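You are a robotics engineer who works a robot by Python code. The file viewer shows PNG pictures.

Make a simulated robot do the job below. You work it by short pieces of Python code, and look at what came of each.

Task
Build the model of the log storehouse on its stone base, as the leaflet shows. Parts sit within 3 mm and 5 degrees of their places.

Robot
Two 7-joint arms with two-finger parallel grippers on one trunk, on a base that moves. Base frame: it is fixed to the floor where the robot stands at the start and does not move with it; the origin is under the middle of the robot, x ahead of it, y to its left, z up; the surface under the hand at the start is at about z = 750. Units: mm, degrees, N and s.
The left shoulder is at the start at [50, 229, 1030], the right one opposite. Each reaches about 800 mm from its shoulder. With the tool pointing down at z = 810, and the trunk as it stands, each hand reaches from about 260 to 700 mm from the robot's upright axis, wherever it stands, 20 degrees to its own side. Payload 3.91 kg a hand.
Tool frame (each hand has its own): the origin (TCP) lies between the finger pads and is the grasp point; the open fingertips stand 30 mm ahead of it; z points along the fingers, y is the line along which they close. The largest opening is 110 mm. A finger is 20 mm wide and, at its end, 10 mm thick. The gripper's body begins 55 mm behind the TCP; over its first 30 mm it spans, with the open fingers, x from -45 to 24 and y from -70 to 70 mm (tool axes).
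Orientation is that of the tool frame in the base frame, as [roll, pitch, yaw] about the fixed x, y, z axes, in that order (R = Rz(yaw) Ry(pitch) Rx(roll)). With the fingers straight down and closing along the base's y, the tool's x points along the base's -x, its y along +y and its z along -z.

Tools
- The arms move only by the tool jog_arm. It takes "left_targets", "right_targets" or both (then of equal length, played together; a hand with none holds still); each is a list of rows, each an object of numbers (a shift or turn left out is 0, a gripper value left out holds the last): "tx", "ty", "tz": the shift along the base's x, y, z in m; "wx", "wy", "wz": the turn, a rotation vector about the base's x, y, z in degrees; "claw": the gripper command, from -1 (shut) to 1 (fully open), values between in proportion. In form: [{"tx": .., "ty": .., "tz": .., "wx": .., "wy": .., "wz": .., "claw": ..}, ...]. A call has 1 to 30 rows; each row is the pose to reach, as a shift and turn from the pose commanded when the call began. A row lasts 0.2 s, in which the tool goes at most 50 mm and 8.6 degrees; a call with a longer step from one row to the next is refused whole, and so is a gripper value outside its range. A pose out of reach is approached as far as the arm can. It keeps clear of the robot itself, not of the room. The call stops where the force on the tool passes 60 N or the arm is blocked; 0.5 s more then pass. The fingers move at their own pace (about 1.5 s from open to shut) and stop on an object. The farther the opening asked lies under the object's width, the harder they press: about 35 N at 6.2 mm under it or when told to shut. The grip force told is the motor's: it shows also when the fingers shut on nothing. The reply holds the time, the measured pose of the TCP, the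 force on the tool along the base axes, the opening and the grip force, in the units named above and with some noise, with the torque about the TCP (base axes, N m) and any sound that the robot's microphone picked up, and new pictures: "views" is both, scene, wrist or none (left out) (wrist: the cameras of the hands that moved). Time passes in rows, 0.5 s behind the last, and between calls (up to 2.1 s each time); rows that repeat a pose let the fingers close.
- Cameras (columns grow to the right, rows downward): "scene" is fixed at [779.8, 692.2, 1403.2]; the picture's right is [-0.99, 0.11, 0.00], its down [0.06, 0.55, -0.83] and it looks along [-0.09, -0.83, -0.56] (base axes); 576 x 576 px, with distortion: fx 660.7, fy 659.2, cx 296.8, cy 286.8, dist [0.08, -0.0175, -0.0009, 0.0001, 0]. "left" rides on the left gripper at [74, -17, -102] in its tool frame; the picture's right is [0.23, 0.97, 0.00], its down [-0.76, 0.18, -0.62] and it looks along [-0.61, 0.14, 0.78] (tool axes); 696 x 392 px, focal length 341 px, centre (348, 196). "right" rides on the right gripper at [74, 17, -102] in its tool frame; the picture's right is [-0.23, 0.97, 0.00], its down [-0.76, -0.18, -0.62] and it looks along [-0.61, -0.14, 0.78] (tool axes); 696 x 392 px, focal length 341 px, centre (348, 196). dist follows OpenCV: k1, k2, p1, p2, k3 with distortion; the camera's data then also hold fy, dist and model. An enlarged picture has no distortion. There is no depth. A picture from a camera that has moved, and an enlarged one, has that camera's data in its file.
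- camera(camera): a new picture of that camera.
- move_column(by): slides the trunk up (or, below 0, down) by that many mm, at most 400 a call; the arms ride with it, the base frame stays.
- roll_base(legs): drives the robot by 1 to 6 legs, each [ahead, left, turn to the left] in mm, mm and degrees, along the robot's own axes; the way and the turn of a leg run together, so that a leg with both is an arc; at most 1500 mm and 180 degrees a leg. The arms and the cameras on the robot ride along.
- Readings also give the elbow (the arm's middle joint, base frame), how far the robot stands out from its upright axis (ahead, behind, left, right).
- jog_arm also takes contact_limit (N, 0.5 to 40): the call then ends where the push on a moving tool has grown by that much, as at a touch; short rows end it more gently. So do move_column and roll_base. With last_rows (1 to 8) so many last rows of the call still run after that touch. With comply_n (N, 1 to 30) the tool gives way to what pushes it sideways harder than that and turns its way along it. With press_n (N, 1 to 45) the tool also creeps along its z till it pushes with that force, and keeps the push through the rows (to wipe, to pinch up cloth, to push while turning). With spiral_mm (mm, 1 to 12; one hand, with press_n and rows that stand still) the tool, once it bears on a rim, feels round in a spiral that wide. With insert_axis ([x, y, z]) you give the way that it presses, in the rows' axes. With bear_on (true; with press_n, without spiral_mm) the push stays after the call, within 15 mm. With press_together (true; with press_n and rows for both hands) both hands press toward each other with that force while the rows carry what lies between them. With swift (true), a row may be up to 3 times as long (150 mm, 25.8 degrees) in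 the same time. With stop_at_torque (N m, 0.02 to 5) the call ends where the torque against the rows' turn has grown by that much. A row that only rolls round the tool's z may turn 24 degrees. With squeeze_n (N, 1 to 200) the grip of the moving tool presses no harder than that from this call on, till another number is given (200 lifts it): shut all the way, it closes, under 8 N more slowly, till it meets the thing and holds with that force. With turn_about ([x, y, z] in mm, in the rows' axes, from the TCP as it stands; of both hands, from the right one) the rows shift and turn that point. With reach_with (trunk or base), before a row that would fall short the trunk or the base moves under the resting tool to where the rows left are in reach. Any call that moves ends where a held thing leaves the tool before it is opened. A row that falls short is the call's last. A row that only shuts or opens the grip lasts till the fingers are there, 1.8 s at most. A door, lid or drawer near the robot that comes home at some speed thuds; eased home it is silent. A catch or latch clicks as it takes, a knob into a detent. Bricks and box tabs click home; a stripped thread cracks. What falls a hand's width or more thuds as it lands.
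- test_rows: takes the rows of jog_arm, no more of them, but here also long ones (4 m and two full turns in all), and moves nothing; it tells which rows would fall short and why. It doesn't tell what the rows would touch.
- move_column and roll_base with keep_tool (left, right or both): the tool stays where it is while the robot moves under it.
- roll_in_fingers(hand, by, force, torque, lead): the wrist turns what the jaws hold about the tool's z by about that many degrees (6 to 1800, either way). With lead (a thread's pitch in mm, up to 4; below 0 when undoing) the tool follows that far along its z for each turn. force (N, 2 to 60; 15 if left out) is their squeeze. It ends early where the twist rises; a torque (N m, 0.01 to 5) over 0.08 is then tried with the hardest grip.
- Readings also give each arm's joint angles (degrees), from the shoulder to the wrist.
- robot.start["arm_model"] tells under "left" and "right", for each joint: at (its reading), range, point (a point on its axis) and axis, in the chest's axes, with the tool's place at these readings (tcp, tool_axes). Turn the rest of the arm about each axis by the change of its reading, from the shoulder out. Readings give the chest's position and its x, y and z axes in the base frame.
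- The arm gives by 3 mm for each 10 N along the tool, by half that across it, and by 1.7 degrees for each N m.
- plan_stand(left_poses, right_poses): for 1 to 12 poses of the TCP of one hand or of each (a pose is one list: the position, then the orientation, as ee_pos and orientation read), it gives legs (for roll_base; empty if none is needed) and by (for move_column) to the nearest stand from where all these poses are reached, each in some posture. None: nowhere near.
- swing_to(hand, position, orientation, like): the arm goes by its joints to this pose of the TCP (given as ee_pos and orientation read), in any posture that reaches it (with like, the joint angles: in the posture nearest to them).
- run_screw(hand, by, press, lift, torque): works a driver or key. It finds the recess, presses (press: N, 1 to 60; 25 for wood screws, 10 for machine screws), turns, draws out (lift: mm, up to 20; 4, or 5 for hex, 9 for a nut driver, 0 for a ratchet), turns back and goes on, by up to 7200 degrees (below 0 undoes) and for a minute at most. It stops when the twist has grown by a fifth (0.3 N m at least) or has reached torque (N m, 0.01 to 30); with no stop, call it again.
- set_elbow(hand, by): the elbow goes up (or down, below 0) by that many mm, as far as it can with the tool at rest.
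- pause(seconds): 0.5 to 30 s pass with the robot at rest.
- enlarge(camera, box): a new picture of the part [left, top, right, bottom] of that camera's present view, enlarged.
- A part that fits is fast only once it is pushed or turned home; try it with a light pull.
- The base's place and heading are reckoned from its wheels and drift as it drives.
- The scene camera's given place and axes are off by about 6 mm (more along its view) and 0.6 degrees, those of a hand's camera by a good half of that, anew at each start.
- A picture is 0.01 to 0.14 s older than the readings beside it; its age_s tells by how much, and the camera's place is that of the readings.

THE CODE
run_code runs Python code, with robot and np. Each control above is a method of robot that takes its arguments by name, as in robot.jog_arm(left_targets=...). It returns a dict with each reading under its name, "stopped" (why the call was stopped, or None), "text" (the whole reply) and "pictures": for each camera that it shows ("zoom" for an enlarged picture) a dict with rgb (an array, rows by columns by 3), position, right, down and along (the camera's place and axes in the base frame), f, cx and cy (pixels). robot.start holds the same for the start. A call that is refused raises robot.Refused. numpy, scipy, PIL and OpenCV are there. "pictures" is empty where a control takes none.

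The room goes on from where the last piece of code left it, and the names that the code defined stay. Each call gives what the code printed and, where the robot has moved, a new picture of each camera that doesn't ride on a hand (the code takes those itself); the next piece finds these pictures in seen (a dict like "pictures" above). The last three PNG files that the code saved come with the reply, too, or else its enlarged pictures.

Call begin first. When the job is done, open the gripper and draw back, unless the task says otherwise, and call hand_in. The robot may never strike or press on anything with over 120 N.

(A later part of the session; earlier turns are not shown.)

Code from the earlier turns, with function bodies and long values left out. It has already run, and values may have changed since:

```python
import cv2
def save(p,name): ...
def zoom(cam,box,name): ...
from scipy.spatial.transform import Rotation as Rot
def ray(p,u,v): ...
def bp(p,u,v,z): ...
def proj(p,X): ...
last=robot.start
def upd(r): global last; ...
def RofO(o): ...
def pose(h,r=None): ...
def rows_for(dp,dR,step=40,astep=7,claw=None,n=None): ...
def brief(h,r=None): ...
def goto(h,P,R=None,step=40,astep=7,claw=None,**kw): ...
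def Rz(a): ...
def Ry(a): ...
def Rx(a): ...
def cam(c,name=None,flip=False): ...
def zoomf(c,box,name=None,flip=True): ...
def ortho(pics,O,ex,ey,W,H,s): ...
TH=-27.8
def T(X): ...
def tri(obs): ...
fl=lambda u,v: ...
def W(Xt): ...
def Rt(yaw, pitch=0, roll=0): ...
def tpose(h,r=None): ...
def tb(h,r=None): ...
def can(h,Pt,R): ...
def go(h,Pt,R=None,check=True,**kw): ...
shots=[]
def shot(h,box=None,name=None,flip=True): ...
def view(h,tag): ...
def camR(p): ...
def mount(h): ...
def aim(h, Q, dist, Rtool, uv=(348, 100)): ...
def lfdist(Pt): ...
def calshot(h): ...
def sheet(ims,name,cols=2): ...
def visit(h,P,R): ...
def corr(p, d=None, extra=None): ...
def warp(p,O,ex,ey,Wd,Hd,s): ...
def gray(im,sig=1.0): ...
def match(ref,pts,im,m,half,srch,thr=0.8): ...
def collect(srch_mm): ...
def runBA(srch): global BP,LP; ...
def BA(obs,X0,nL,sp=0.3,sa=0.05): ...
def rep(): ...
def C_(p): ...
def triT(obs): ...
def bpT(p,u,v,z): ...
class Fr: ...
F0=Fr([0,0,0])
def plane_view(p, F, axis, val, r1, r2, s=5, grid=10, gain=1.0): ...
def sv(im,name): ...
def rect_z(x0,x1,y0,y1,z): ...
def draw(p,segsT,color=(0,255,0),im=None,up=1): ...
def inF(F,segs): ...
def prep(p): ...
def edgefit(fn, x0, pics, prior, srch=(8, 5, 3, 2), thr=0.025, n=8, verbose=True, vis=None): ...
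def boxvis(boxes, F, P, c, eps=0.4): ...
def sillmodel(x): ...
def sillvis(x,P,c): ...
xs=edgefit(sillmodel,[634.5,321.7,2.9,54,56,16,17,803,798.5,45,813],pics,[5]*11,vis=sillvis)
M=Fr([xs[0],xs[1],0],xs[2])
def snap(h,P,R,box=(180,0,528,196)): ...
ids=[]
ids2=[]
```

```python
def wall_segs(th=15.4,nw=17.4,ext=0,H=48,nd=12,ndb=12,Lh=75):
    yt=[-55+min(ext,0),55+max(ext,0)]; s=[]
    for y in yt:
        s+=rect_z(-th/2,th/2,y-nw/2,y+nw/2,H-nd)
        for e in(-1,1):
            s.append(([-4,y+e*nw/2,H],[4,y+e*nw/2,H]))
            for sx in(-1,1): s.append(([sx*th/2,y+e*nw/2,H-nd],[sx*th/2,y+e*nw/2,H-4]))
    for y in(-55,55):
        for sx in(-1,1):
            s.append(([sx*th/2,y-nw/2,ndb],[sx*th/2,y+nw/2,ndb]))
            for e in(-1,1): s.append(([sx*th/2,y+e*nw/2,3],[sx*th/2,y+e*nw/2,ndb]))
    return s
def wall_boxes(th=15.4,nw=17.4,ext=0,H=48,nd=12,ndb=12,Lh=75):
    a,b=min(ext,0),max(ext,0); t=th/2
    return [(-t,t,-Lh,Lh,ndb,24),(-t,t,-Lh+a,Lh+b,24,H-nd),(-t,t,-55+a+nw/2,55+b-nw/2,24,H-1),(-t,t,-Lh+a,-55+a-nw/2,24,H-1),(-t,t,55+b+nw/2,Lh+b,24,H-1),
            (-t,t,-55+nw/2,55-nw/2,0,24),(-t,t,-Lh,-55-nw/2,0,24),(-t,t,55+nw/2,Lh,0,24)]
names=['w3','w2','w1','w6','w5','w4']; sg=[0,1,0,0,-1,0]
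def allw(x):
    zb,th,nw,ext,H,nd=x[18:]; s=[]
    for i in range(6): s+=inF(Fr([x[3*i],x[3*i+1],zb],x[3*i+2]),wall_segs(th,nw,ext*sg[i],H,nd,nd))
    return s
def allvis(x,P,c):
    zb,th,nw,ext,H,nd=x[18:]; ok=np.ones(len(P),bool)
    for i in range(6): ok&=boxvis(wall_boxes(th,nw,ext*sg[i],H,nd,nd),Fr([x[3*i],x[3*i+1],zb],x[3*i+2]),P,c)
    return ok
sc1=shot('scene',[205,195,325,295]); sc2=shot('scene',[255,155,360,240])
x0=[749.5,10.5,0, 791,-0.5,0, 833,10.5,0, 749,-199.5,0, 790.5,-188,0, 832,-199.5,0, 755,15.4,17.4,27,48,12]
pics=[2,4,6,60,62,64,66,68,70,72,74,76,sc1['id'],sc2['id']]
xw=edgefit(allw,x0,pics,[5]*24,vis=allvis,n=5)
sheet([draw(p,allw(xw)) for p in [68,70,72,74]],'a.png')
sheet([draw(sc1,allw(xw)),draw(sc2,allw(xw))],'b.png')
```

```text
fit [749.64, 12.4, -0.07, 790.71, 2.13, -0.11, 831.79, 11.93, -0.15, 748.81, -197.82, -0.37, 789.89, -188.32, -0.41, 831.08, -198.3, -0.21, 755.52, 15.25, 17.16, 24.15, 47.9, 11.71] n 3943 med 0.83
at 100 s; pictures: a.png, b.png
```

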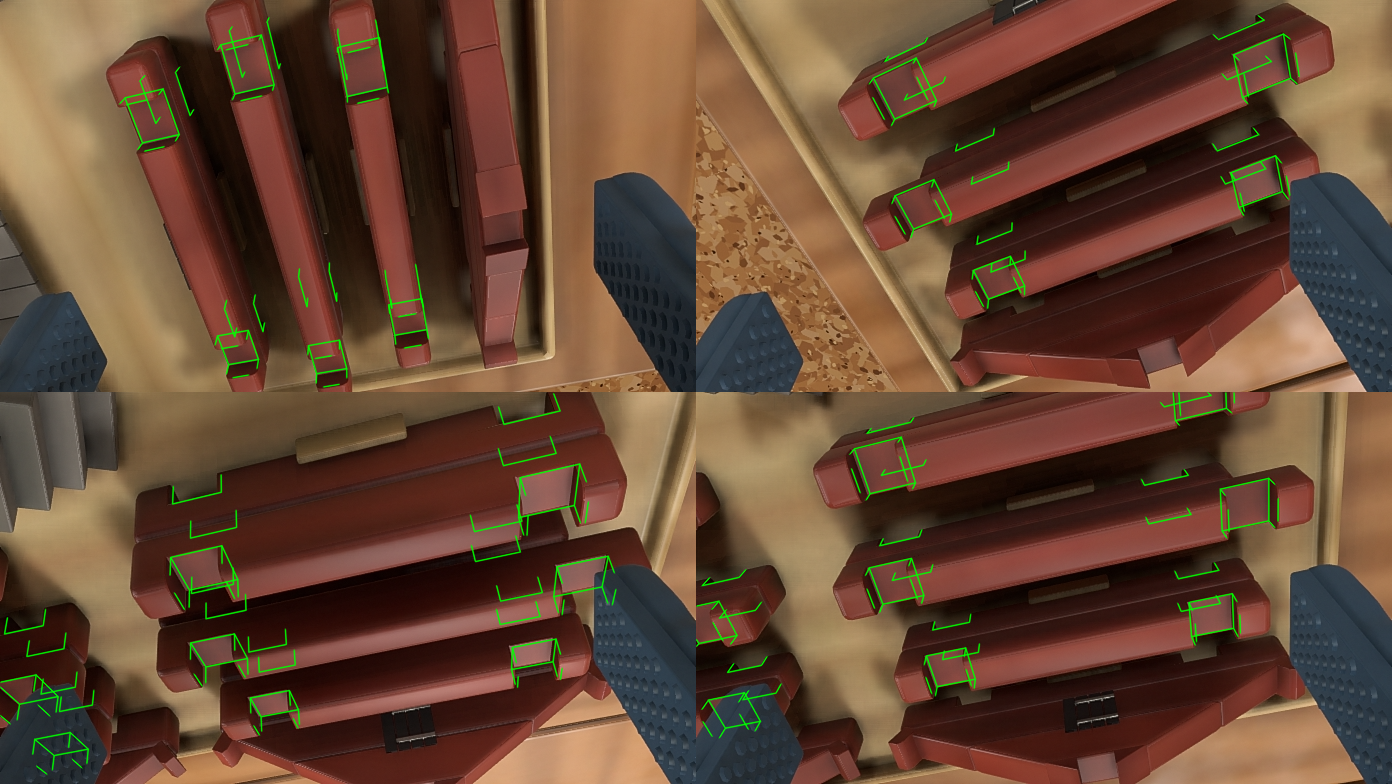

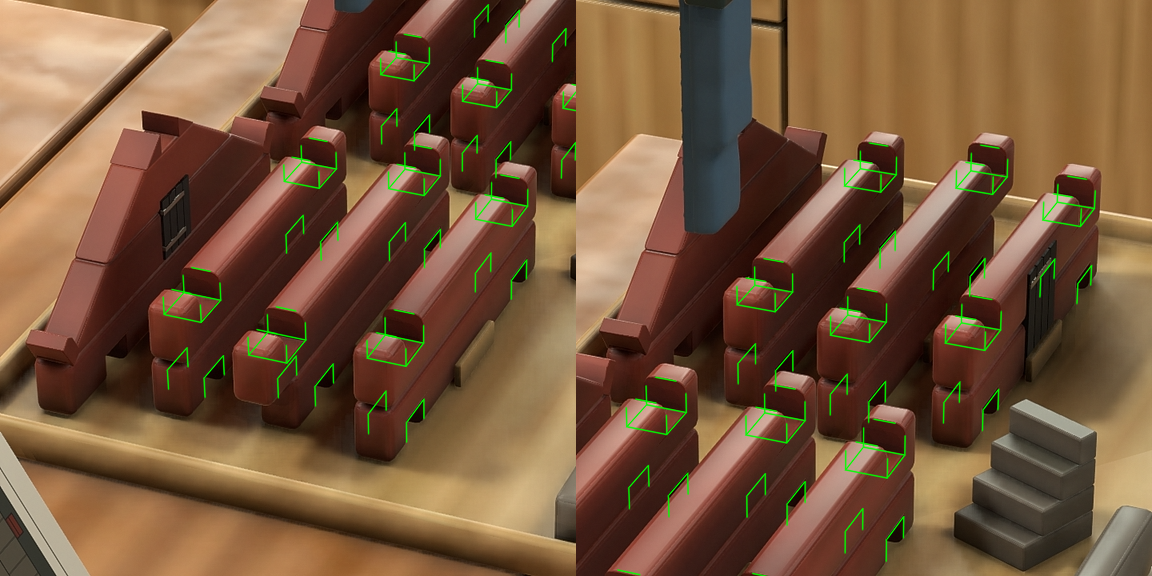

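```python
np.set_printoptions(precision=2,suppress=True)
ref=None
for i in range(8):
    r=upd(robot.pause(seconds=0.7)); p=robot.enlarge(camera='right',box=[180,0,528,196])['pictures']['zoom']; p['cam']='right'
    g=gray(p['rgb'])[:300,150:550]
    if ref is None: ref=g; 
    sh=cv2.phaseCorrelate(ref.copy(),g.copy(),cv2.createHanningWindow((400,300),cv2.CV_32F))[0]
    print(r['right_ee_pos'],r['right_orientation'],r['chest position'],r['robot x, y, heading'],np.round(sh,2),proj(corr(p),W([790,0,800]))[0])
```

```text
[758.3, -320.8, 961.1] [179.9, 0.0, 61.8] [154.9, -25.6, 1088.9] [156.4, -27.5, 26.4] [-0. -0.] [301.33 283.89]
[758.3, -320.8, 961.1] [179.9, 0.0, 61.8] [154.9, -25.6, 1088.9] [156.4, -27.5, 26.4] [-0.01  0.09] [301.36 283.87]
[758.4, -320.8, 961.1] [179.9, 0.0, 61.8] [154.9, -25.6, 1088.9] [156.4, -27.5, 26.4] [0.05 0.1 ] [301.33 283.87]
[758.4, -320.8, 961.1] [179.9, 0.0, 61.8] [154.9, -25.6, 1088.9] [156.4, -27.5, 26.4] [0.08 0.18] [301.49 284.04]
[758.4, -320.8, 961.1] [179.9, 0.0, 61.8] [154.9, -25.6, 1088.9] [156.4, -27.5, 26.4] [0.04 0.09] [301.33 283.87]
[758.4, -320.8, 961.1] [179.9, 0.0, 61.8] [154.9, -25.6, 1088.9] [156.4, -27.5, 26.4] [0.04 0.15] [301.3  283.89]
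[758.3, -320.8, 961.1] [179.9, 0.0, 61.8] [154.9, -25.6, 1088.9] [156.4, -27.5, 26.4] [0.05 0.07] [301.33 283.87]
[758.4, -320.8, 961.1] [179.9, 0.0, 61.8] [154.9, -25.6, 1088.9] [156.4, -27.5, 26.4] [0.04 0.16] [301.33 283.89]
at 105 s; pictures: scene, 285_zoom.png, 287_zoom.png, 289_zoom.png
```

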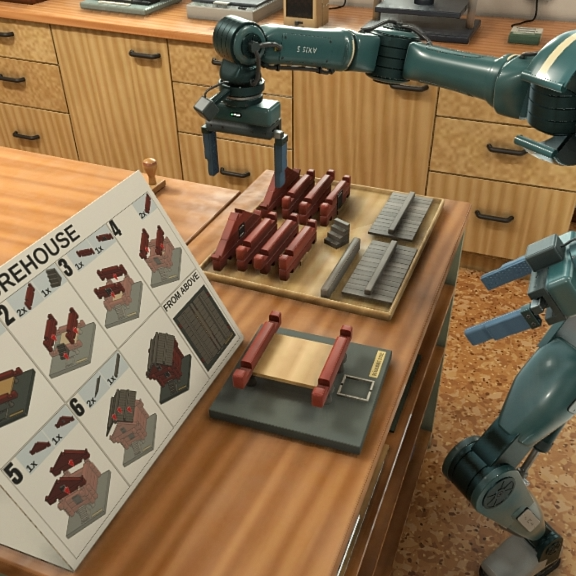

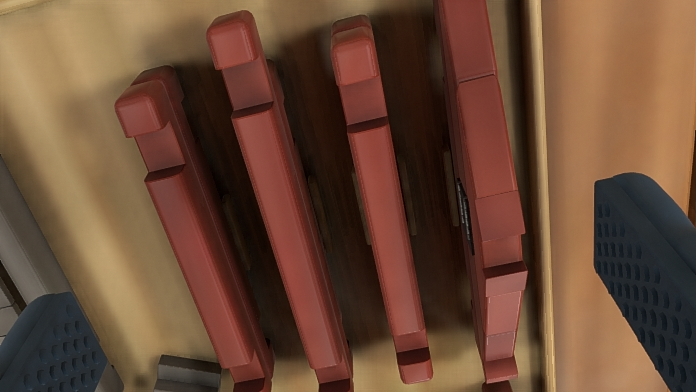

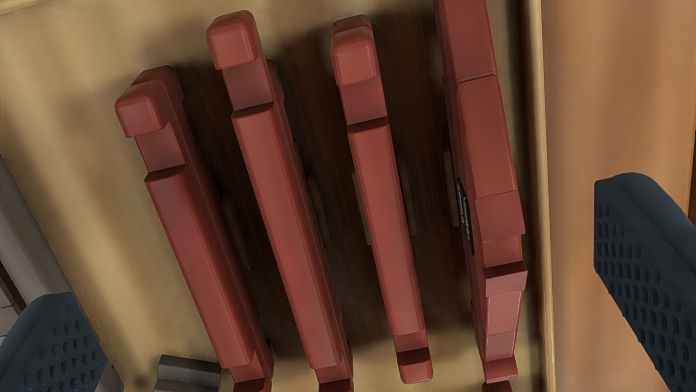

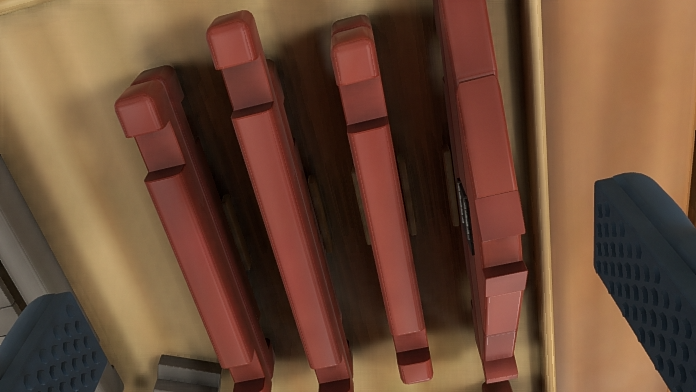

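```python
ids3=[]
for P,R in [([720,-40,900],Rt(-100)),([690,-60,880],Rt(-60)),([730,-85,880],Rt(-150)),([690,-80,900],Rt(-15))]:
    try: ids3.append(snap('right',P,R))
    except RuntimeError as e: print(e)
sheet([shots[i]['rgb'][::-1,::-1] for i in ids3],'a.png')
sv(plane_view(ids3[0],F0,'z',795,(660,750),(-140,-50),s=8),'b.png')
```

```text
80 right T [720.66 -40.92 899.9 ] ypr [-99.8  -0.1  -0.1] F [ 0.18 -0.13  0.3 ] open 110.0 grip 0.0 J [ 77 111 -80 116 -86  86 -20] chz 1083.8 stop None
82 right T [687.94 -58.62 879.4 ] ypr [-59.9   0.1   0.1] F [-0.69  0.66  0.5 ] open 110.0 grip 0.0 J [ 77 117 -85 123 -89  81 -60] chz 1086.1 stop None
84 right T [731.8  -84.56 880.9 ] ypr [-150.1   -0.     0.1] F [ 0.51 -0.75 -0.4 ] open 110.0 grip 0.1 J [ 78 116 -86 113 -88  81  22] chz 1090.0 stop None
86 right T [689.27 -80.87 899.6 ] ypr [-14.9   0.1  -0.4] F [-0.05  0.09  0.7 ] open 110.0 grip 0.1 J [  79  121  -83  123  -87   85 -109] chz 1086.0 stop None
at 118 s; pictures: scene, a.png, b.png
```

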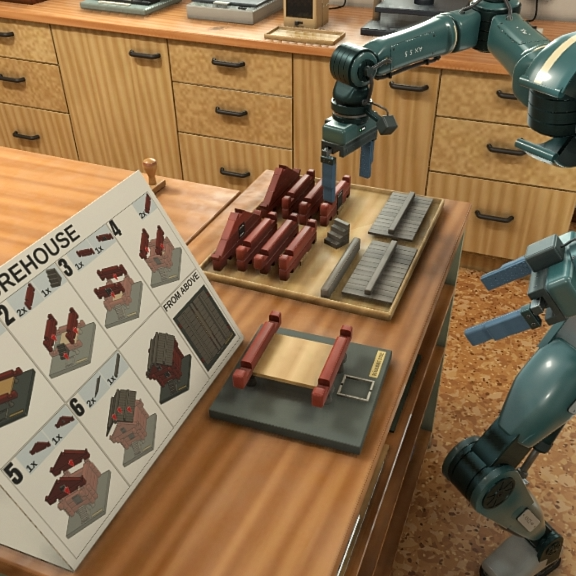

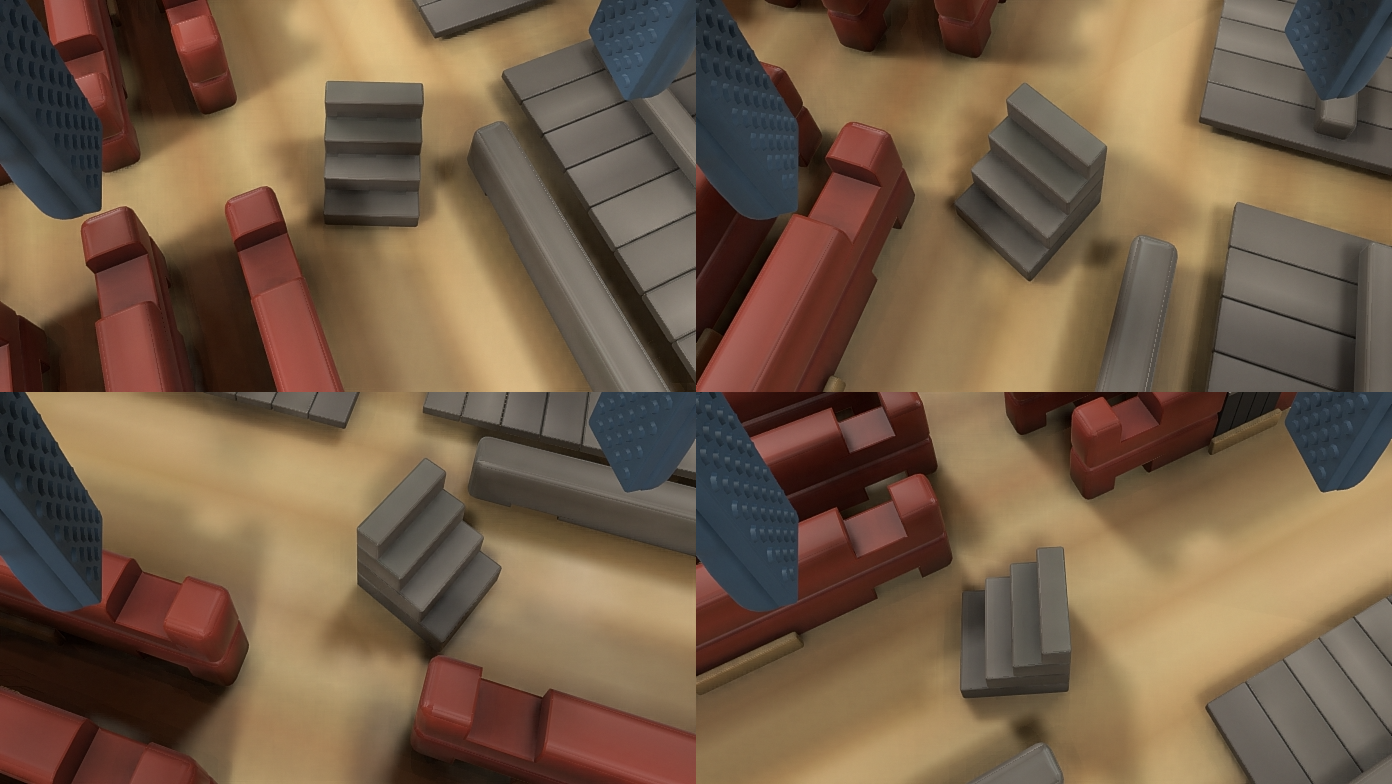

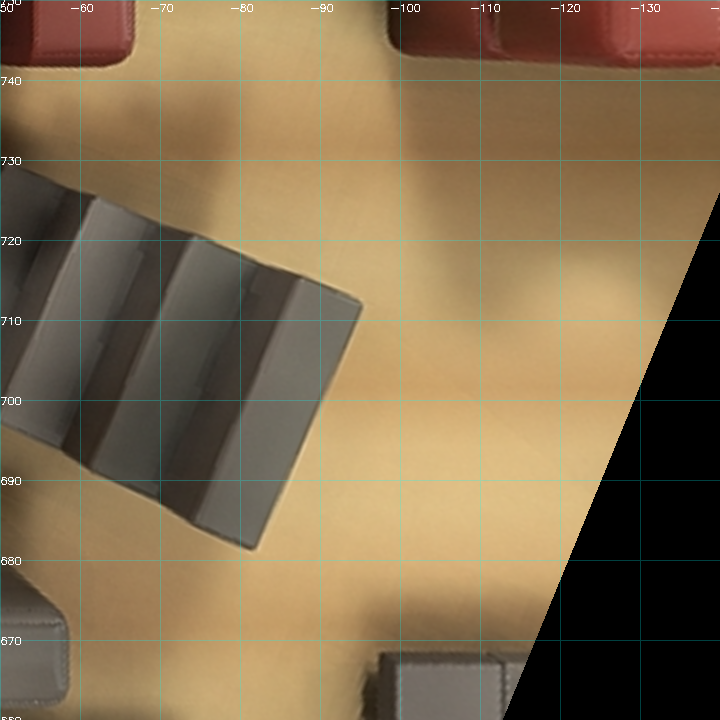

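```python
def stair_segs(w=34,run=9,rise=10):
    s=[]
    for i in range(4):
        x0=-2*run+i*run; s+=rect_z(x0,x0+run,-w/2,w/2,(i+1)*rise)[0:4]
    s+=rect_z(-2*run,2*run,-w/2,w/2,0)
    for sy in(-1,1): s.append(([2*run,sy*w/2,0],[2*run,sy*w/2,4*rise]))
    return s
def stair_boxes(w=34,run=9,rise=10): return [(-2*run+i*run,2*run,-w/2,w/2,i*rise-(0 if i==0 else 1),(i+1)*rise) for i in range(4)]
X,e=triT([(80,*fl(423,84)),(82,*fl(1106-696,147)),(84,*fl(425,458-392))]); print(X,e)
X2,e=triT([(80,*fl(326,82)),(82,*fl(1024-696,83)),(84,*fl(357,526-392))]); print(X2,e)
a0=np.degrees(np.arctan2(*(X2-X)[[1,0]]))-90-45*0; print(a0)
c0=(X+X2)/2-Rz(a0).apply([18,0,0])
fn=lambda x: inF(Fr(x[:3],x[3]),stair_segs(*x[4:]))
vs=lambda x,P,c: boxvis(stair_boxes(*x[4:]),Fr(x[:3],x[3]),P,c)
xst=edgefit(fn,[c0[0],c0[1],755.5,a0,np.linalg.norm(X-X2),9,(X[2]-755.5)/4],ids3+[sc2['id']],[5,5,1,5,3,2,2],vis=vs)
def frame_segs(x):
    cx,cy,lx,ly,t,z=x
    s=rect_z(cx-lx/2,cx+lx/2,cy-ly/2,cy+ly/2,z)+rect_z(cx-lx/2-t,cx+lx/2+t,cy-ly/2-t,cy+ly/2+t,z)
    return inF(M,s)
print(M.inv([545,317.3,770]))
xf=edgefit(frame_segs,[-89.3,0,38,36,2.5,770.5],[12,28,30,32,34,36,44,46,48],[3]*6,srch=(4,3,2))
sheet([draw(p,fn(xst)) for p in ids3]+[draw(p,frame_segs(xf)) for p in [32,34]],'a.png')
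```

```text
[682.2  -80.21 797.71] [0.5  0.51 0.64]
[712.32 -93.54 798.22] [0.68 0.42 1.07]
-113.87226816862136
fit [704.21, -71.15, 756.28, -113.78, 33.36, 8.97, 10.43] n 731 med 0.79
[-88.89   0.37 770.  ]
fit [-89.02, -0.05, 37.92, 36.01, 3.0, 770.82] n 491 med 0.25
at 118 s; pictures: a.png
```

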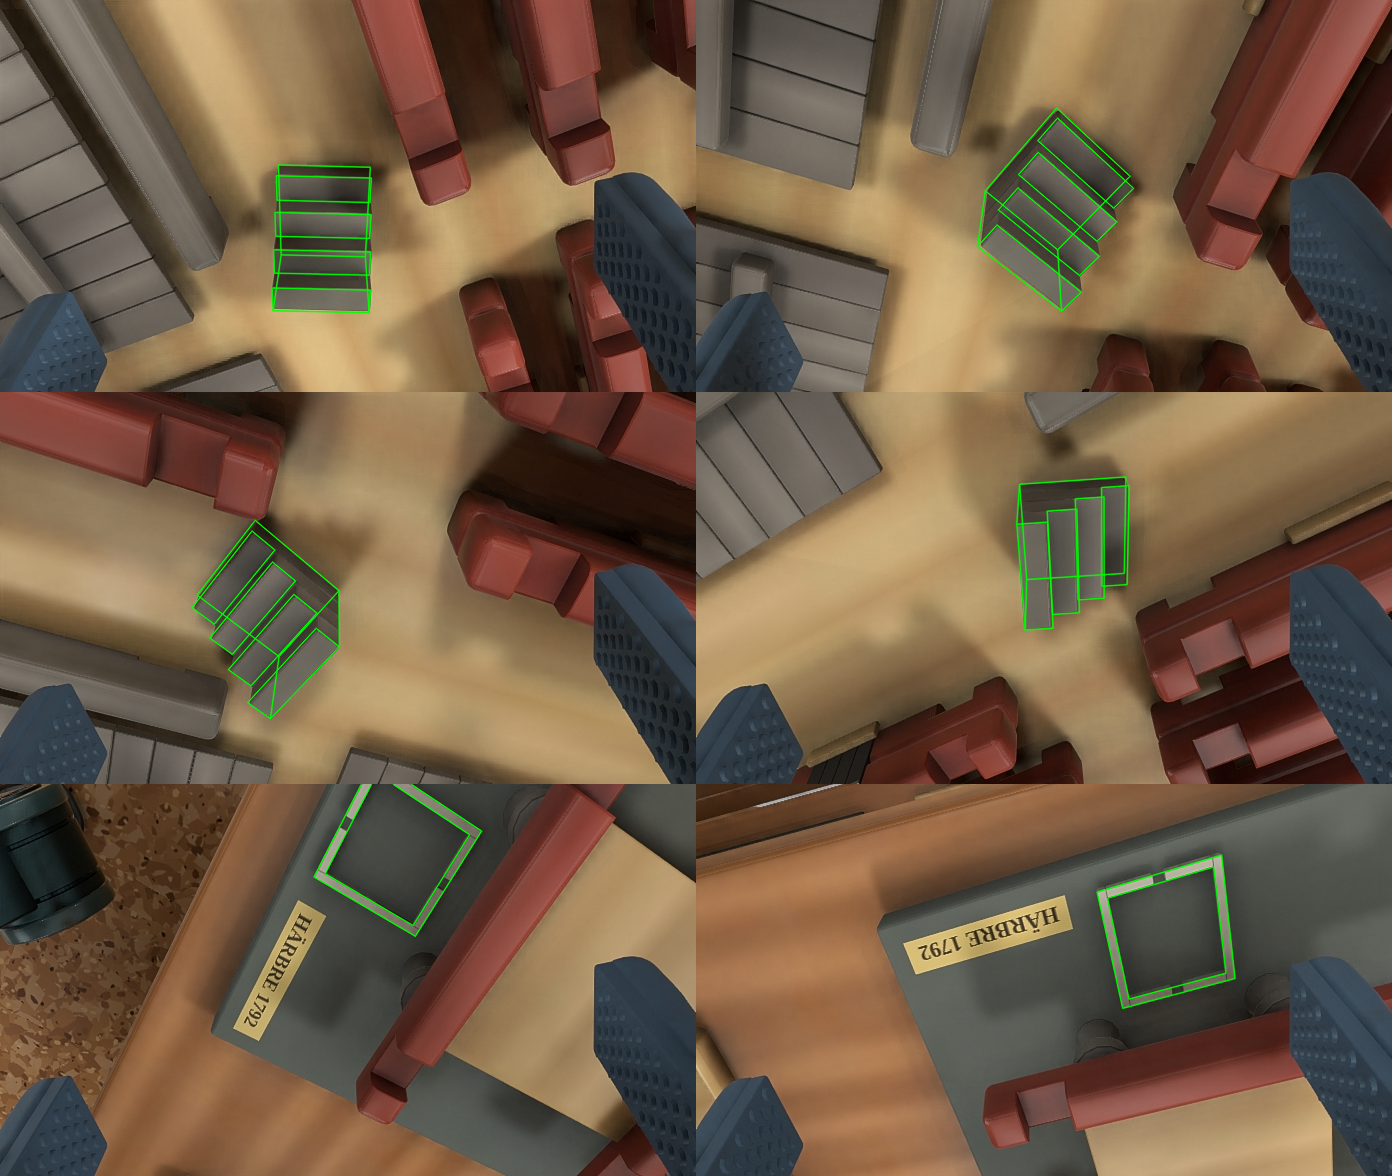

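```python
def claw_for(op): return float(np.clip(op/55-1,-1,1))
def grip(h,op,**kw):
    r=upd(robot.jog_arm(**{h+'_targets':[dict(claw=claw_for(op))]},**kw)); return r
def fine(h,Pt,R,tol=0.3,atol=0.15,n=4):
    for i in range(n):
        p,R0=pose(h); dp=W(Pt)-p; dR=R*R0.inv()
        if np.linalg.norm(dp)<tol and np.degrees(dR.magnitude())<atol: break
        rows=rows_for(dp,dR,step=20,astep=4); rows.append(dict(rows[-1]))
        upd(robot.jog_arm(**{h+'_targets':rows}))
    return T(W(Pt)-pose(h)[0])
def gof(h,Pt,R,**kw):
    go(h,Pt,R,**kw); return fine(h,Pt,R)
ST=Fr(xst[:3],xst[3])
Rg=Rt(ST.a); Pg=ST.t([5,0,42])
grip('right',43)
print(gof('right',Pg+[0,0,40],Rg)); tb('right')
a=shot('right',None); b=shot('scene',[280,130,400,260])
def finger_segs(h,op=None,r=None):
    p,R=pose(h,r); op=op or (r or last)[h+'_opening']; s=[]
    for sy in(-1,1):
        for a_,b_ in [([-10,sy*op/2,30],[10,sy*op/2,30]),([-10,sy*op/2,30],[-10,sy*op/2,-30]),([10,sy*op/2,30],[10,sy*op/2,-30]),([-10,sy*(op/2+10),30],[10,sy*(op/2+10),30]),([10,sy*op/2,30],[10,sy*(op/2+10),30])]:
            s.append((T(p+R.apply(a_)),T(p+R.apply(b_))))
    return s
im=draw(a,fn(xst),up=2); im=draw(a,finger_segs('right'),(255,255,0),im,up=2); sv(im[::-1,::-1].copy(),'a.png')
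sv(draw(b,finger_segs('right')+fn(xst),(255,255,0),up=2),'b.png')
```

```text
[-0.28  1.23  1.38]
right T [702.47 -76.96 836.9 ] ypr [-113.6   -0.     0.1] F [-0.13 -0.18  0.2 ] open 43.5 grip 0.1 J [ 75 116 -92 119 -92  73  -9] chz 1085.6 stop None
at 125 s; pictures: scene, a.png, b.png
```

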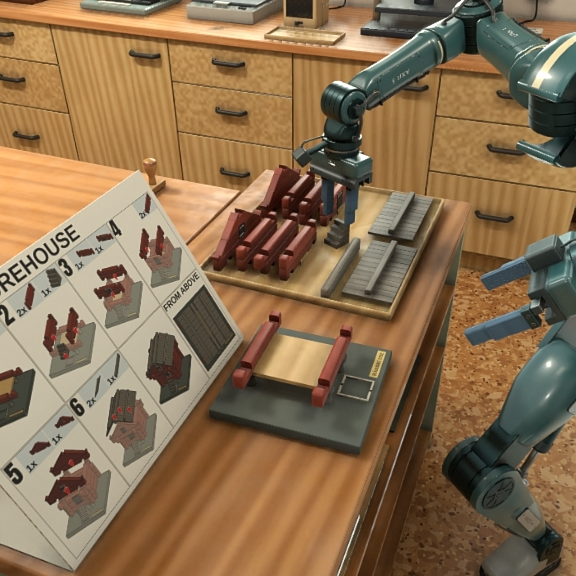

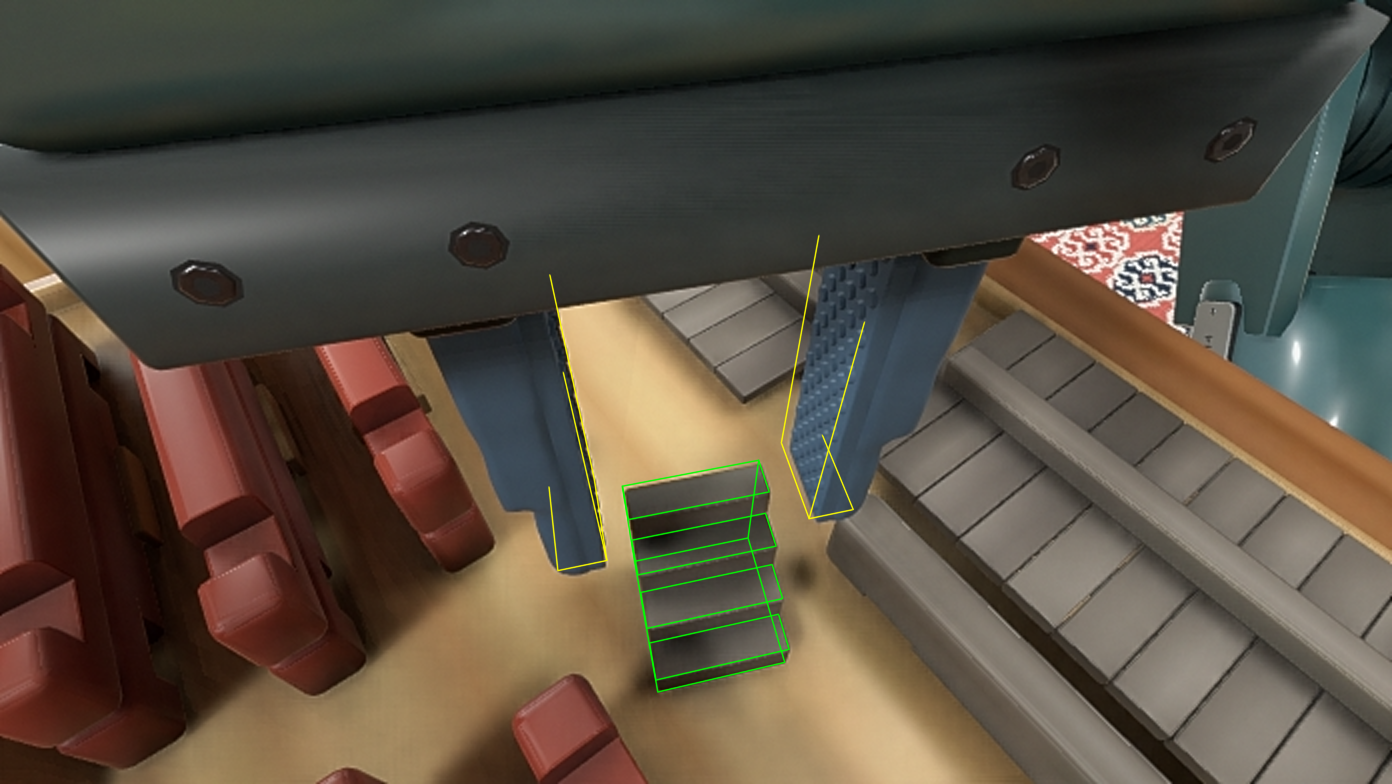

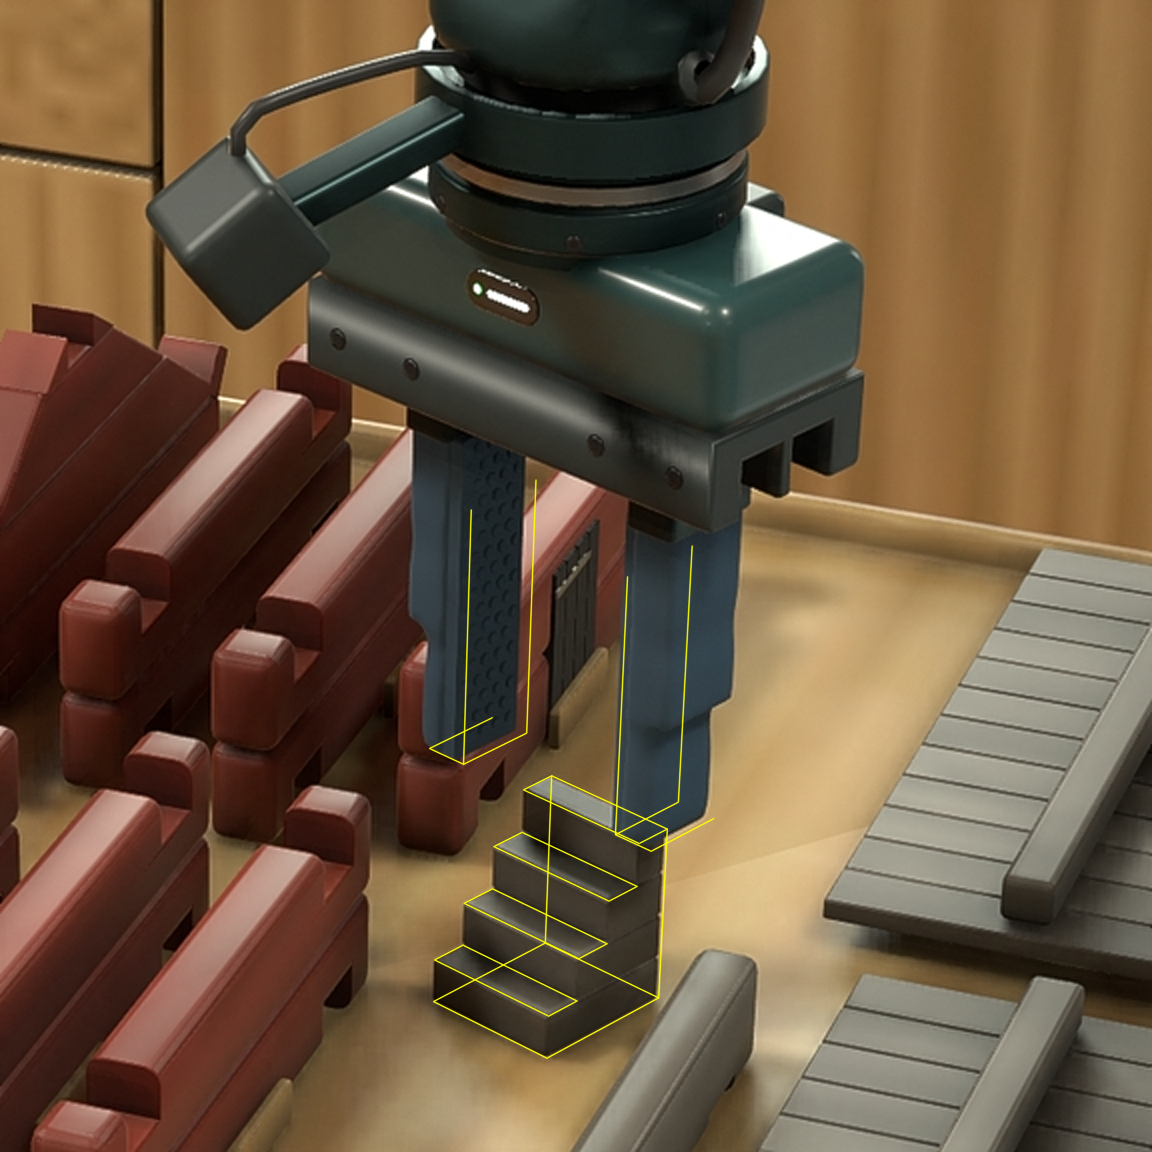

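```python
def jog(h,dT,rot=None,n=1,hold=0,**kw):
    dR=Rot.identity() if rot is None else (rot if isinstance(rot,Rot) else Rot.from_rotvec(np.radians(W(rot))))
    rows=rows_for(W(dT),dR,n=n); rows+= [dict(rows[-1]) for _ in range(hold)]
    return upd(robot.jog_arm(**{h+'_targets':rows},**kw))
p0=tpose('right')[0]
def show(tag):
    p,e=tpose('right'); print(tag,p-p0,e,last['chest position'],last['clock'])
upd(robot.pause(seconds=1)); show('pause')
cum=np.zeros(3)
for d in [[0,0,0],[0,0,0],[0,0,1],[0,0,1],[0,0,1],[1,0,0],[1,0,0],[-1,0,0],[-1,0,0],[0,1,0],[0,1,0],[0,-1,0],[0,-1,0],[0,.5,0],[0,.5,0],[0,0,-1],[0,0,-1]]:
    jog('right',d); cum+=d; show(str(cum))
upd(robot.pause(seconds=1)); show('pause')
```

```text
pause [-0.09 -0.05  0.1 ] [-113.6   -0.     0.1] [155.2, -26.4, 1085.6] 125.7
[0. 0. 0.] [-0.09 -0.05  0.1 ] [-113.6   -0.     0.1] [155.2, -26.4, 1085.6] 126.0
[0. 0. 0.] [-0.09 -0.05  0.1 ] [-113.6   -0.     0.1] [155.2, -26.4, 1085.6] 126.3
[0. 0. 1.] [0.85 2.03 1.7 ] [-113.6   -0.     0.1] [155.2, -26.4, 1085.6] 126.8
[0. 0. 2.] [0.07 0.94 2.4 ] [-113.6   -0.     0.1] [155.1, -26.4, 1085.6] 127.3
[0. 0. 3.] [-0.92  1.32  5.4 ] [-113.6   -0.     0.1] [155.2, -26.4, 1085.6] 127.8
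[1. 0. 3.] [2.09 0.54 4.7 ] [-113.6   -0.     0.1] [155.2, -26.4, 1085.6] 128.5
[2. 0. 3.] [1.68 0.89 3.8 ] [-113.6   -0.     0.1] [155.2, -26.4, 1085.6] 129.0
[1. 0. 3.] [0.1  1.52 4.2 ] [-113.6   -0.     0.1] [155.1, -26.4, 1085.6] 129.5
[0. 0. 3.] [-0.02  1.12  4.8 ] [-113.6   -0.     0.1] [155.1, -26.4, 1085.6] 130.0
[0. 1. 3.] [0.02 1.03 4.8 ] [-113.6   -0.     0.1] [155.2, -26.4, 1085.6] 130.3
[0. 2. 3.] [1.94 3.17 3.8 ] [-113.6   -0.     0.1] [155.2, -26.4, 1085.6] 130.7
[0. 1. 3.] [1.9  3.04 3.8 ] [-113.6   -0.     0.1] [155.2, -26.4, 1085.6] 131.0
[0. 0. 3.] [ 1.17 -0.51  3.1 ] [-113.6   -0.     0.1] [155.2, -26.4, 1085.6] 131.6
[0.  0.5 3. ] [ 1.26 -0.46  3.2 ] [-113.6   -0.     0.1] [155.2, -26.4, 1085.6] 131.9
[0. 1. 3.] [0.79 2.57 3.7 ] [-113.6   -0.     0.1] [155.2, -26.4, 1085.6] 132.3
[0. 1. 2.] [0.44 2.6  4.1 ] [-113.6   -0.     0.1] [155.2, -26.4, 1085.6] 132.8
[0. 1. 1.] [0.44 2.38 2.8 ] [-113.6   -0.     0.1] [155.2, -26.4, 1085.6] 133.2
pause [0.44 2.38 2.8 ] [-113.6   -0.     0.1] [155.2, -26.4, 1085.6] 134.2
at 134 s; pictures: scene
```

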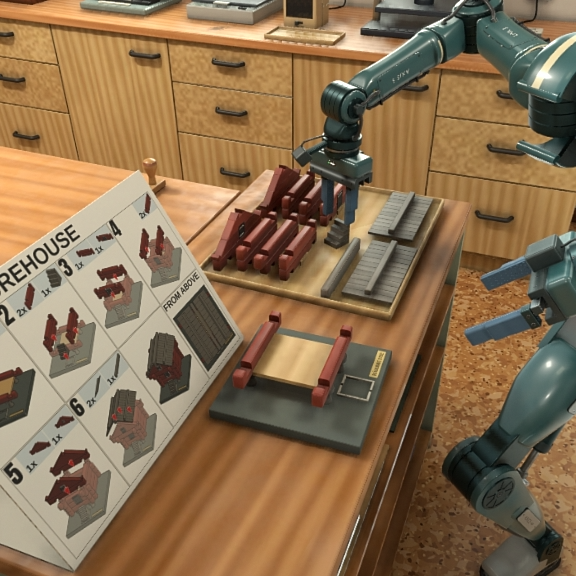

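```python
ref=shot('right',[290,60,430,170]); 
def true_shift(p):
    # hand shift relative to ref, from the stair's edges, keeping ref's camera pose
    q=dict(ref); q['rgb']=p['rgb']; q.pop('blur',None)
    f2=lambda x: inF(Fr(x[:3],x[3]),stair_segs(*xst[4:])); v2=lambda x,P,c: boxvis(stair_boxes(*xst[4:]),Fr(x[:3],x[3]),P,c)
    return edgefit(f2,true_shift.x,[q],[5,5,5,3],srch=(16,10,6,4),vis=v2,verbose=False)
true_shift.x=xst[:4]; xr=true_shift(ref); true_shift.x=xr
p0=tpose('right')[0]; cum=np.zeros(3)
for d in [[0,0,1],[1,0,0],[1,0,0],[-1,0,0],[-1,0,0],[0,1,0],[0,1,0],[0,-1,0],[0,-1,0],[0,.4,0],[0,.4,0],[0,-.4,0],[-.4,0,0],[0,0,-1]]:
    jog('right',d,hold=1); cum+=d; x=true_shift(shot('right',[290,60,430,170])); true_shift.x=x
    print(cum,'true',xr[:3]-x[:3],'read',tpose('right')[0]-p0)
sv(ref['rgb'],'a.png')
```

```text
[0. 0. 1.] true [ 0.05 -0.07  0.83] read [ 0.32 -0.4   0.5 ]
[1. 0. 1.] true [0.02 0.03 1.07] read [ 0.32 -0.4   0.5 ]
[2. 0. 1.] true [ 1.33 -0.5   1.19] read [ 1.41 -1.18 -0.1 ]
[1. 0. 1.] true [ 1.31 -0.53  1.14] read [ 1.41 -1.18 -0.2 ]
[0. 0. 1.] true [0.   0.04 0.8 ] read [-0.78  0.83 -0.9 ]
[0. 1. 1.] true [-0.42  0.8   0.76] read [-0.28  0.53 -0.3 ]
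[0. 2. 1.] true [-0.79  1.77  0.49] read [-1.8   0.63  0.5 ]
[0. 1. 1.] true [-0.46  1.    0.68] read [ 0.11  1.08 -0.8 ]
[0. 0. 1.] true [-0.08  0.07  0.85] read [-0.93 -0.6   0.6 ]
[0.  0.4 1. ] true [-0.08 -0.01  0.84] read [-0.97 -0.74  0.6 ]
[0.  0.8 1. ] true [-0.46  0.8   0.59] read [-0.11  0.85  0.8 ]
[0.  0.4 1. ] true [-0.19  0.43  0.83] read [0.04 0.36 0.8 ]
[-0.4  0.4  1. ] true [-0.05  0.1   0.91] read [ 0.56 -1.06 -0.6 ]
[-0.4  0.4  0. ] true [-0.07  0.08 -0.  ] read [-0.17 -0.32 -0.9 ]
at 142 s; pictures: scene, a.png
```

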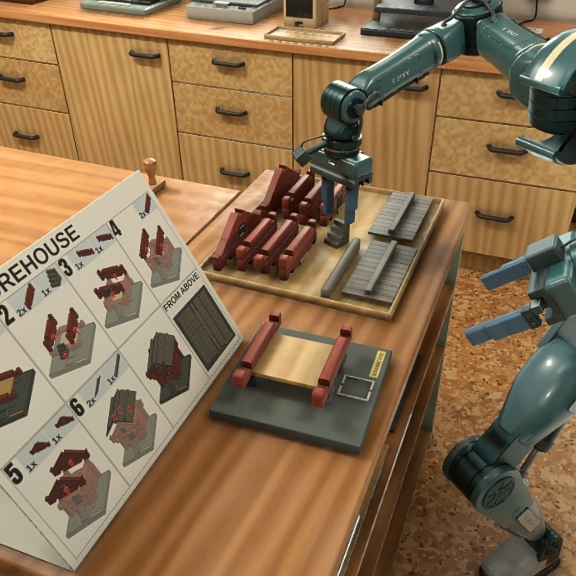

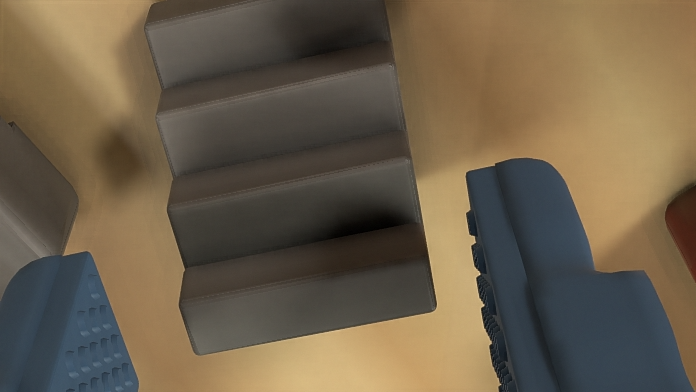

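```python
CMD={}
def sync(h): p,R=pose(h); CMD[h]=[T(p),R]
sync('right'); sync('left')
def mv(h,Pt=None,R=None,step=40,astep=7,hold=0,check=True,gain=0.3,**kw):
    P0,R0=CMD[h]; Pt=P0 if Pt is None else np.array(Pt,float); R=R0 if R is None else R
    rows=rows_for(W(Pt-P0),R*R0.inv(),step,astep); rows+=[dict(rows[-1]) for _ in range(hold)]
    assert len(rows)<=30,len(rows)
    if check:
        t=robot.test_rows(**{h+'_targets':rows})['text']
        if 'every row is in reach' not in t: raise RuntimeError(t)
    r=upd(robot.jog_arm(**{h+'_targets':rows},**kw))
    p,Rm=pose(h); e=T(p)-Pt
    if r['stopped'] or np.linalg.norm(e)>4:
        print('!! stopped:',r['stopped'],'err',e); sync(h)
    else:
        big=np.linalg.norm(Pt-P0)>5; bigR=np.degrees((R*R0.inv()).magnitude())>2
        CMD[h]=[Pt+(gain*e if big else 0),Rot.from_rotvec((Rm*R.inv()).as_rotvec()*(gain if bigR else 0))*R]
    return r
def rel(h,d,rot=None,**kw):
    R=CMD[h][1] if rot is None else Rot.from_rotvec(np.radians(W(rot)))*CMD[h][1]
    return mv(h,CMD[h][0]+np.array(d,float),R,**kw)
mv('right',Pg+[0,0,25],Rg); tb('right')
mv('right',Pg,Rg,step=5,contact_limit=5); tb('right')
b=shot('scene',[290,170,386,266],'a.png')
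```

```text
right T [702.36 -76.11 822.7 ] ypr [-113.5   -0.     0. ] F [-0.18  0.13  0.3 ] open 43.5 grip 0.1 J [ 77 115 -97 118 -94  71  -9] chz 1089.0 stop None
right T [700.77 -75.03 798.4 ] ypr [-113.5   -0.     0. ] F [ 0.28 -0.75  0.  ] open 43.5 grip 0.1 J [  75  113 -101  117  -96   66   -8] chz 1089.0 stop None
at 144 s; pictures: scene, a.png
```

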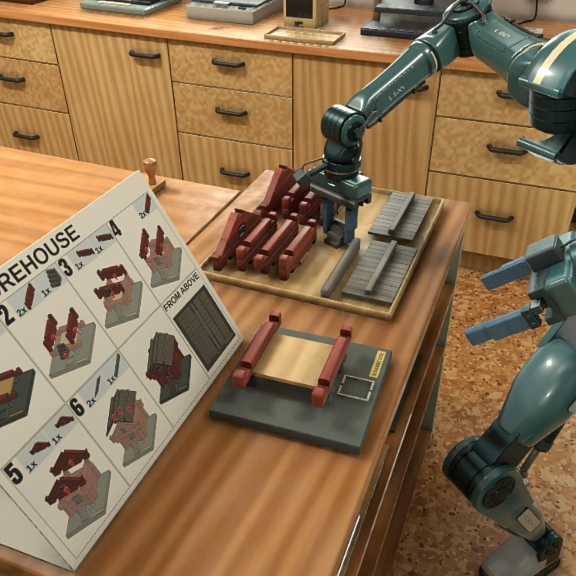

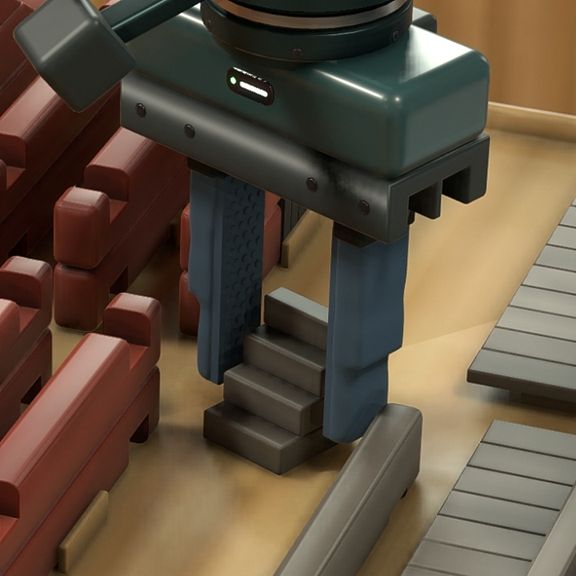

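```python
grip('right',0,squeeze_n=20); upd(robot.pause(seconds=0.5)); tb('right')
rel('right',[0,0,20],step=10); rel('right',[0,0,90]); tb('right')
Rl=Rt(-5,52); Pl=aim('left',[610,320,835],390,Rl); print(Pl)
mv('left',Pl,Rl); tb('left')
b=shot('scene',[280,110,400,230],'a.png')
```

```text
right T [700.82 -75.12 798.5 ] ypr [-113.5   -0.     0. ] F [0.53 0.28 0.3 ] open 33.6 grip 17.2 J [  75  113 -101  117  -96   66   -8] chz 1089.0 stop None
right T [701.32 -75.64 909.3 ] ypr [-113.5    0.1   -0.2] F [0.13 0.41 0.7 ] open 33.6 grip 16.8 J [ 81 118 -83 120 -87  87 -10] chz 1091.3 stop None
[360.08 325.72 934.  ]
left T [360.33 327.11 934.4 ] ypr [-4.7 51.9 -0.1] F [ 0.49 -0.08  0.6 ] open 110.2 grip 0.1 J [ 102   38 -112  139   35  -42   70] chz 1091.3 stop None
at 148 s; pictures: scene, a.png
```

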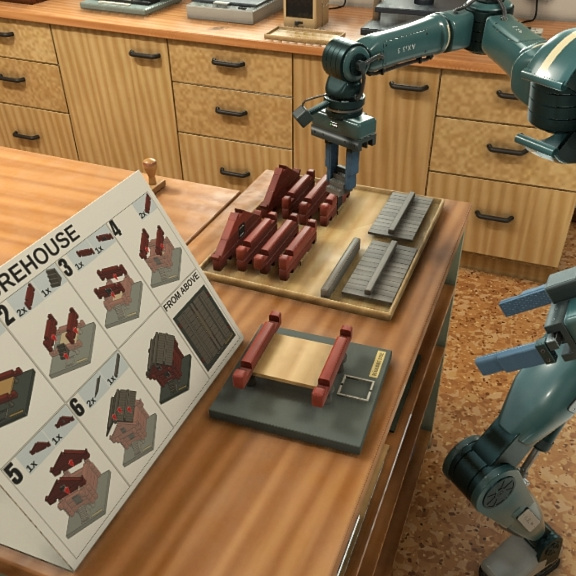

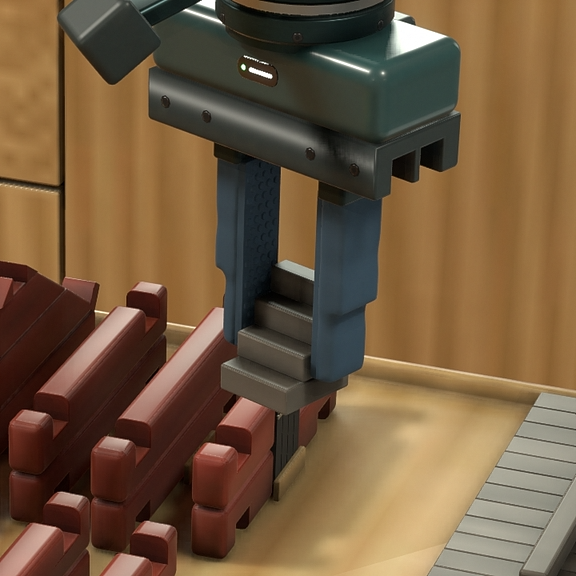

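```python
Rp=Rt(M.a); Pp=M.t([-84,0,809])
mv('right',[600,150,910],Rt(-50)); mv('right',Pp+[0,0,90],Rp); tb('right')
mv('right',Pp+[0,0,25],Rp,step=20); mv('right',Pp+[0,0,8],Rp,step=5,contact_limit=4); tb('right')
def boxfor(h,Pts,margin=6):
    # enlargement box that holds the points
    p=dict(robot.camera(camera=h)['pictures'][h]); p['cam']=h
    uv=proj(corr(p),W(np.array(Pts,float))); lo=uv.min(0)-margin; hi=uv.max(0)+margin
    Hh,Ww=p['rgb'].shape[:2]
    return [max(0,lo[0]),max(0,lo[1]),min(Ww,hi[0]),min(Hh,hi[1])]
def corners(F,x0,x1,y0,y1,z0,z1): return [F.t([x,y,z]) for x in(x0,x1) for y in(y0,y1) for z in(z0,z1)]
def handframe(h):
    P,R=CMD[h]; return Fr(P,R=Rz(-TH)*R)
def handboxes(h):
    o=last[h+'_opening']/2
    return [(-11,11,o-1,o+11,-60,31),(-11,11,-o-11,-o+1,-60,31),(-12,12,o,o+18,-60,9),(-12,12,-o-18,-o,-60,9),(-46,26,-72,72,-200,-54),(55,100,-5,40,-135,-85) if h=='right' else (55,100,-40,5,-135,-85)]
def handvis(P,c): 
    ok=boxvis(handboxes('right'),handframe('right'),P,c,eps=-1) if np.linalg.norm(c-CMD['right'][0])>150 else boxvis(handboxes('right')[:5],handframe('right'),P,c,eps=-1)
    return ok&boxvis(handboxes('left')[:5],handframe('left'),P,c,eps=-1)
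pts_=corners(M,-115,-60,-50,30,765,815)
sA=shot('scene',boxfor('scene',pts_)); sB=shot('left',boxfor('left',pts_)); sC=shot('right',[270,20,450,200])
guess=Fr(M.t([-89,0,775]),M.a)
ims=[draw(p,frame_segs(xf)+sillmodel(xs)) for p in (sA,sB,sC)]
ims=[draw(p,inF(guess,stair_segs(*xst[4:])),(255,255,0),im) for p,im in zip((sA,sB,sC),ims)]
sheet([ims[0],ims[1][::-1,::-1],ims[2][::-1,::-1]],'a.png')
```

```text
right T [550.53 316.94 898.6 ] ypr [ 3.3  0.4 -0.2] F [ 0.36 -0.26  0.4 ] open 33.6 grip 17.4 J [ 82  42 -81 104 -95  96 -68] chz 1092.5 stop None
right T [550.35 316.85 815.9 ] ypr [3.2 0.2 0.1] F [ 0.05 -0.31 -0.9 ] open 33.6 grip 17.2 J [  74   41  -85  102 -103   87  -68] chz 1092.5 stop None
at 155 s; pictures: scene, a.png
```

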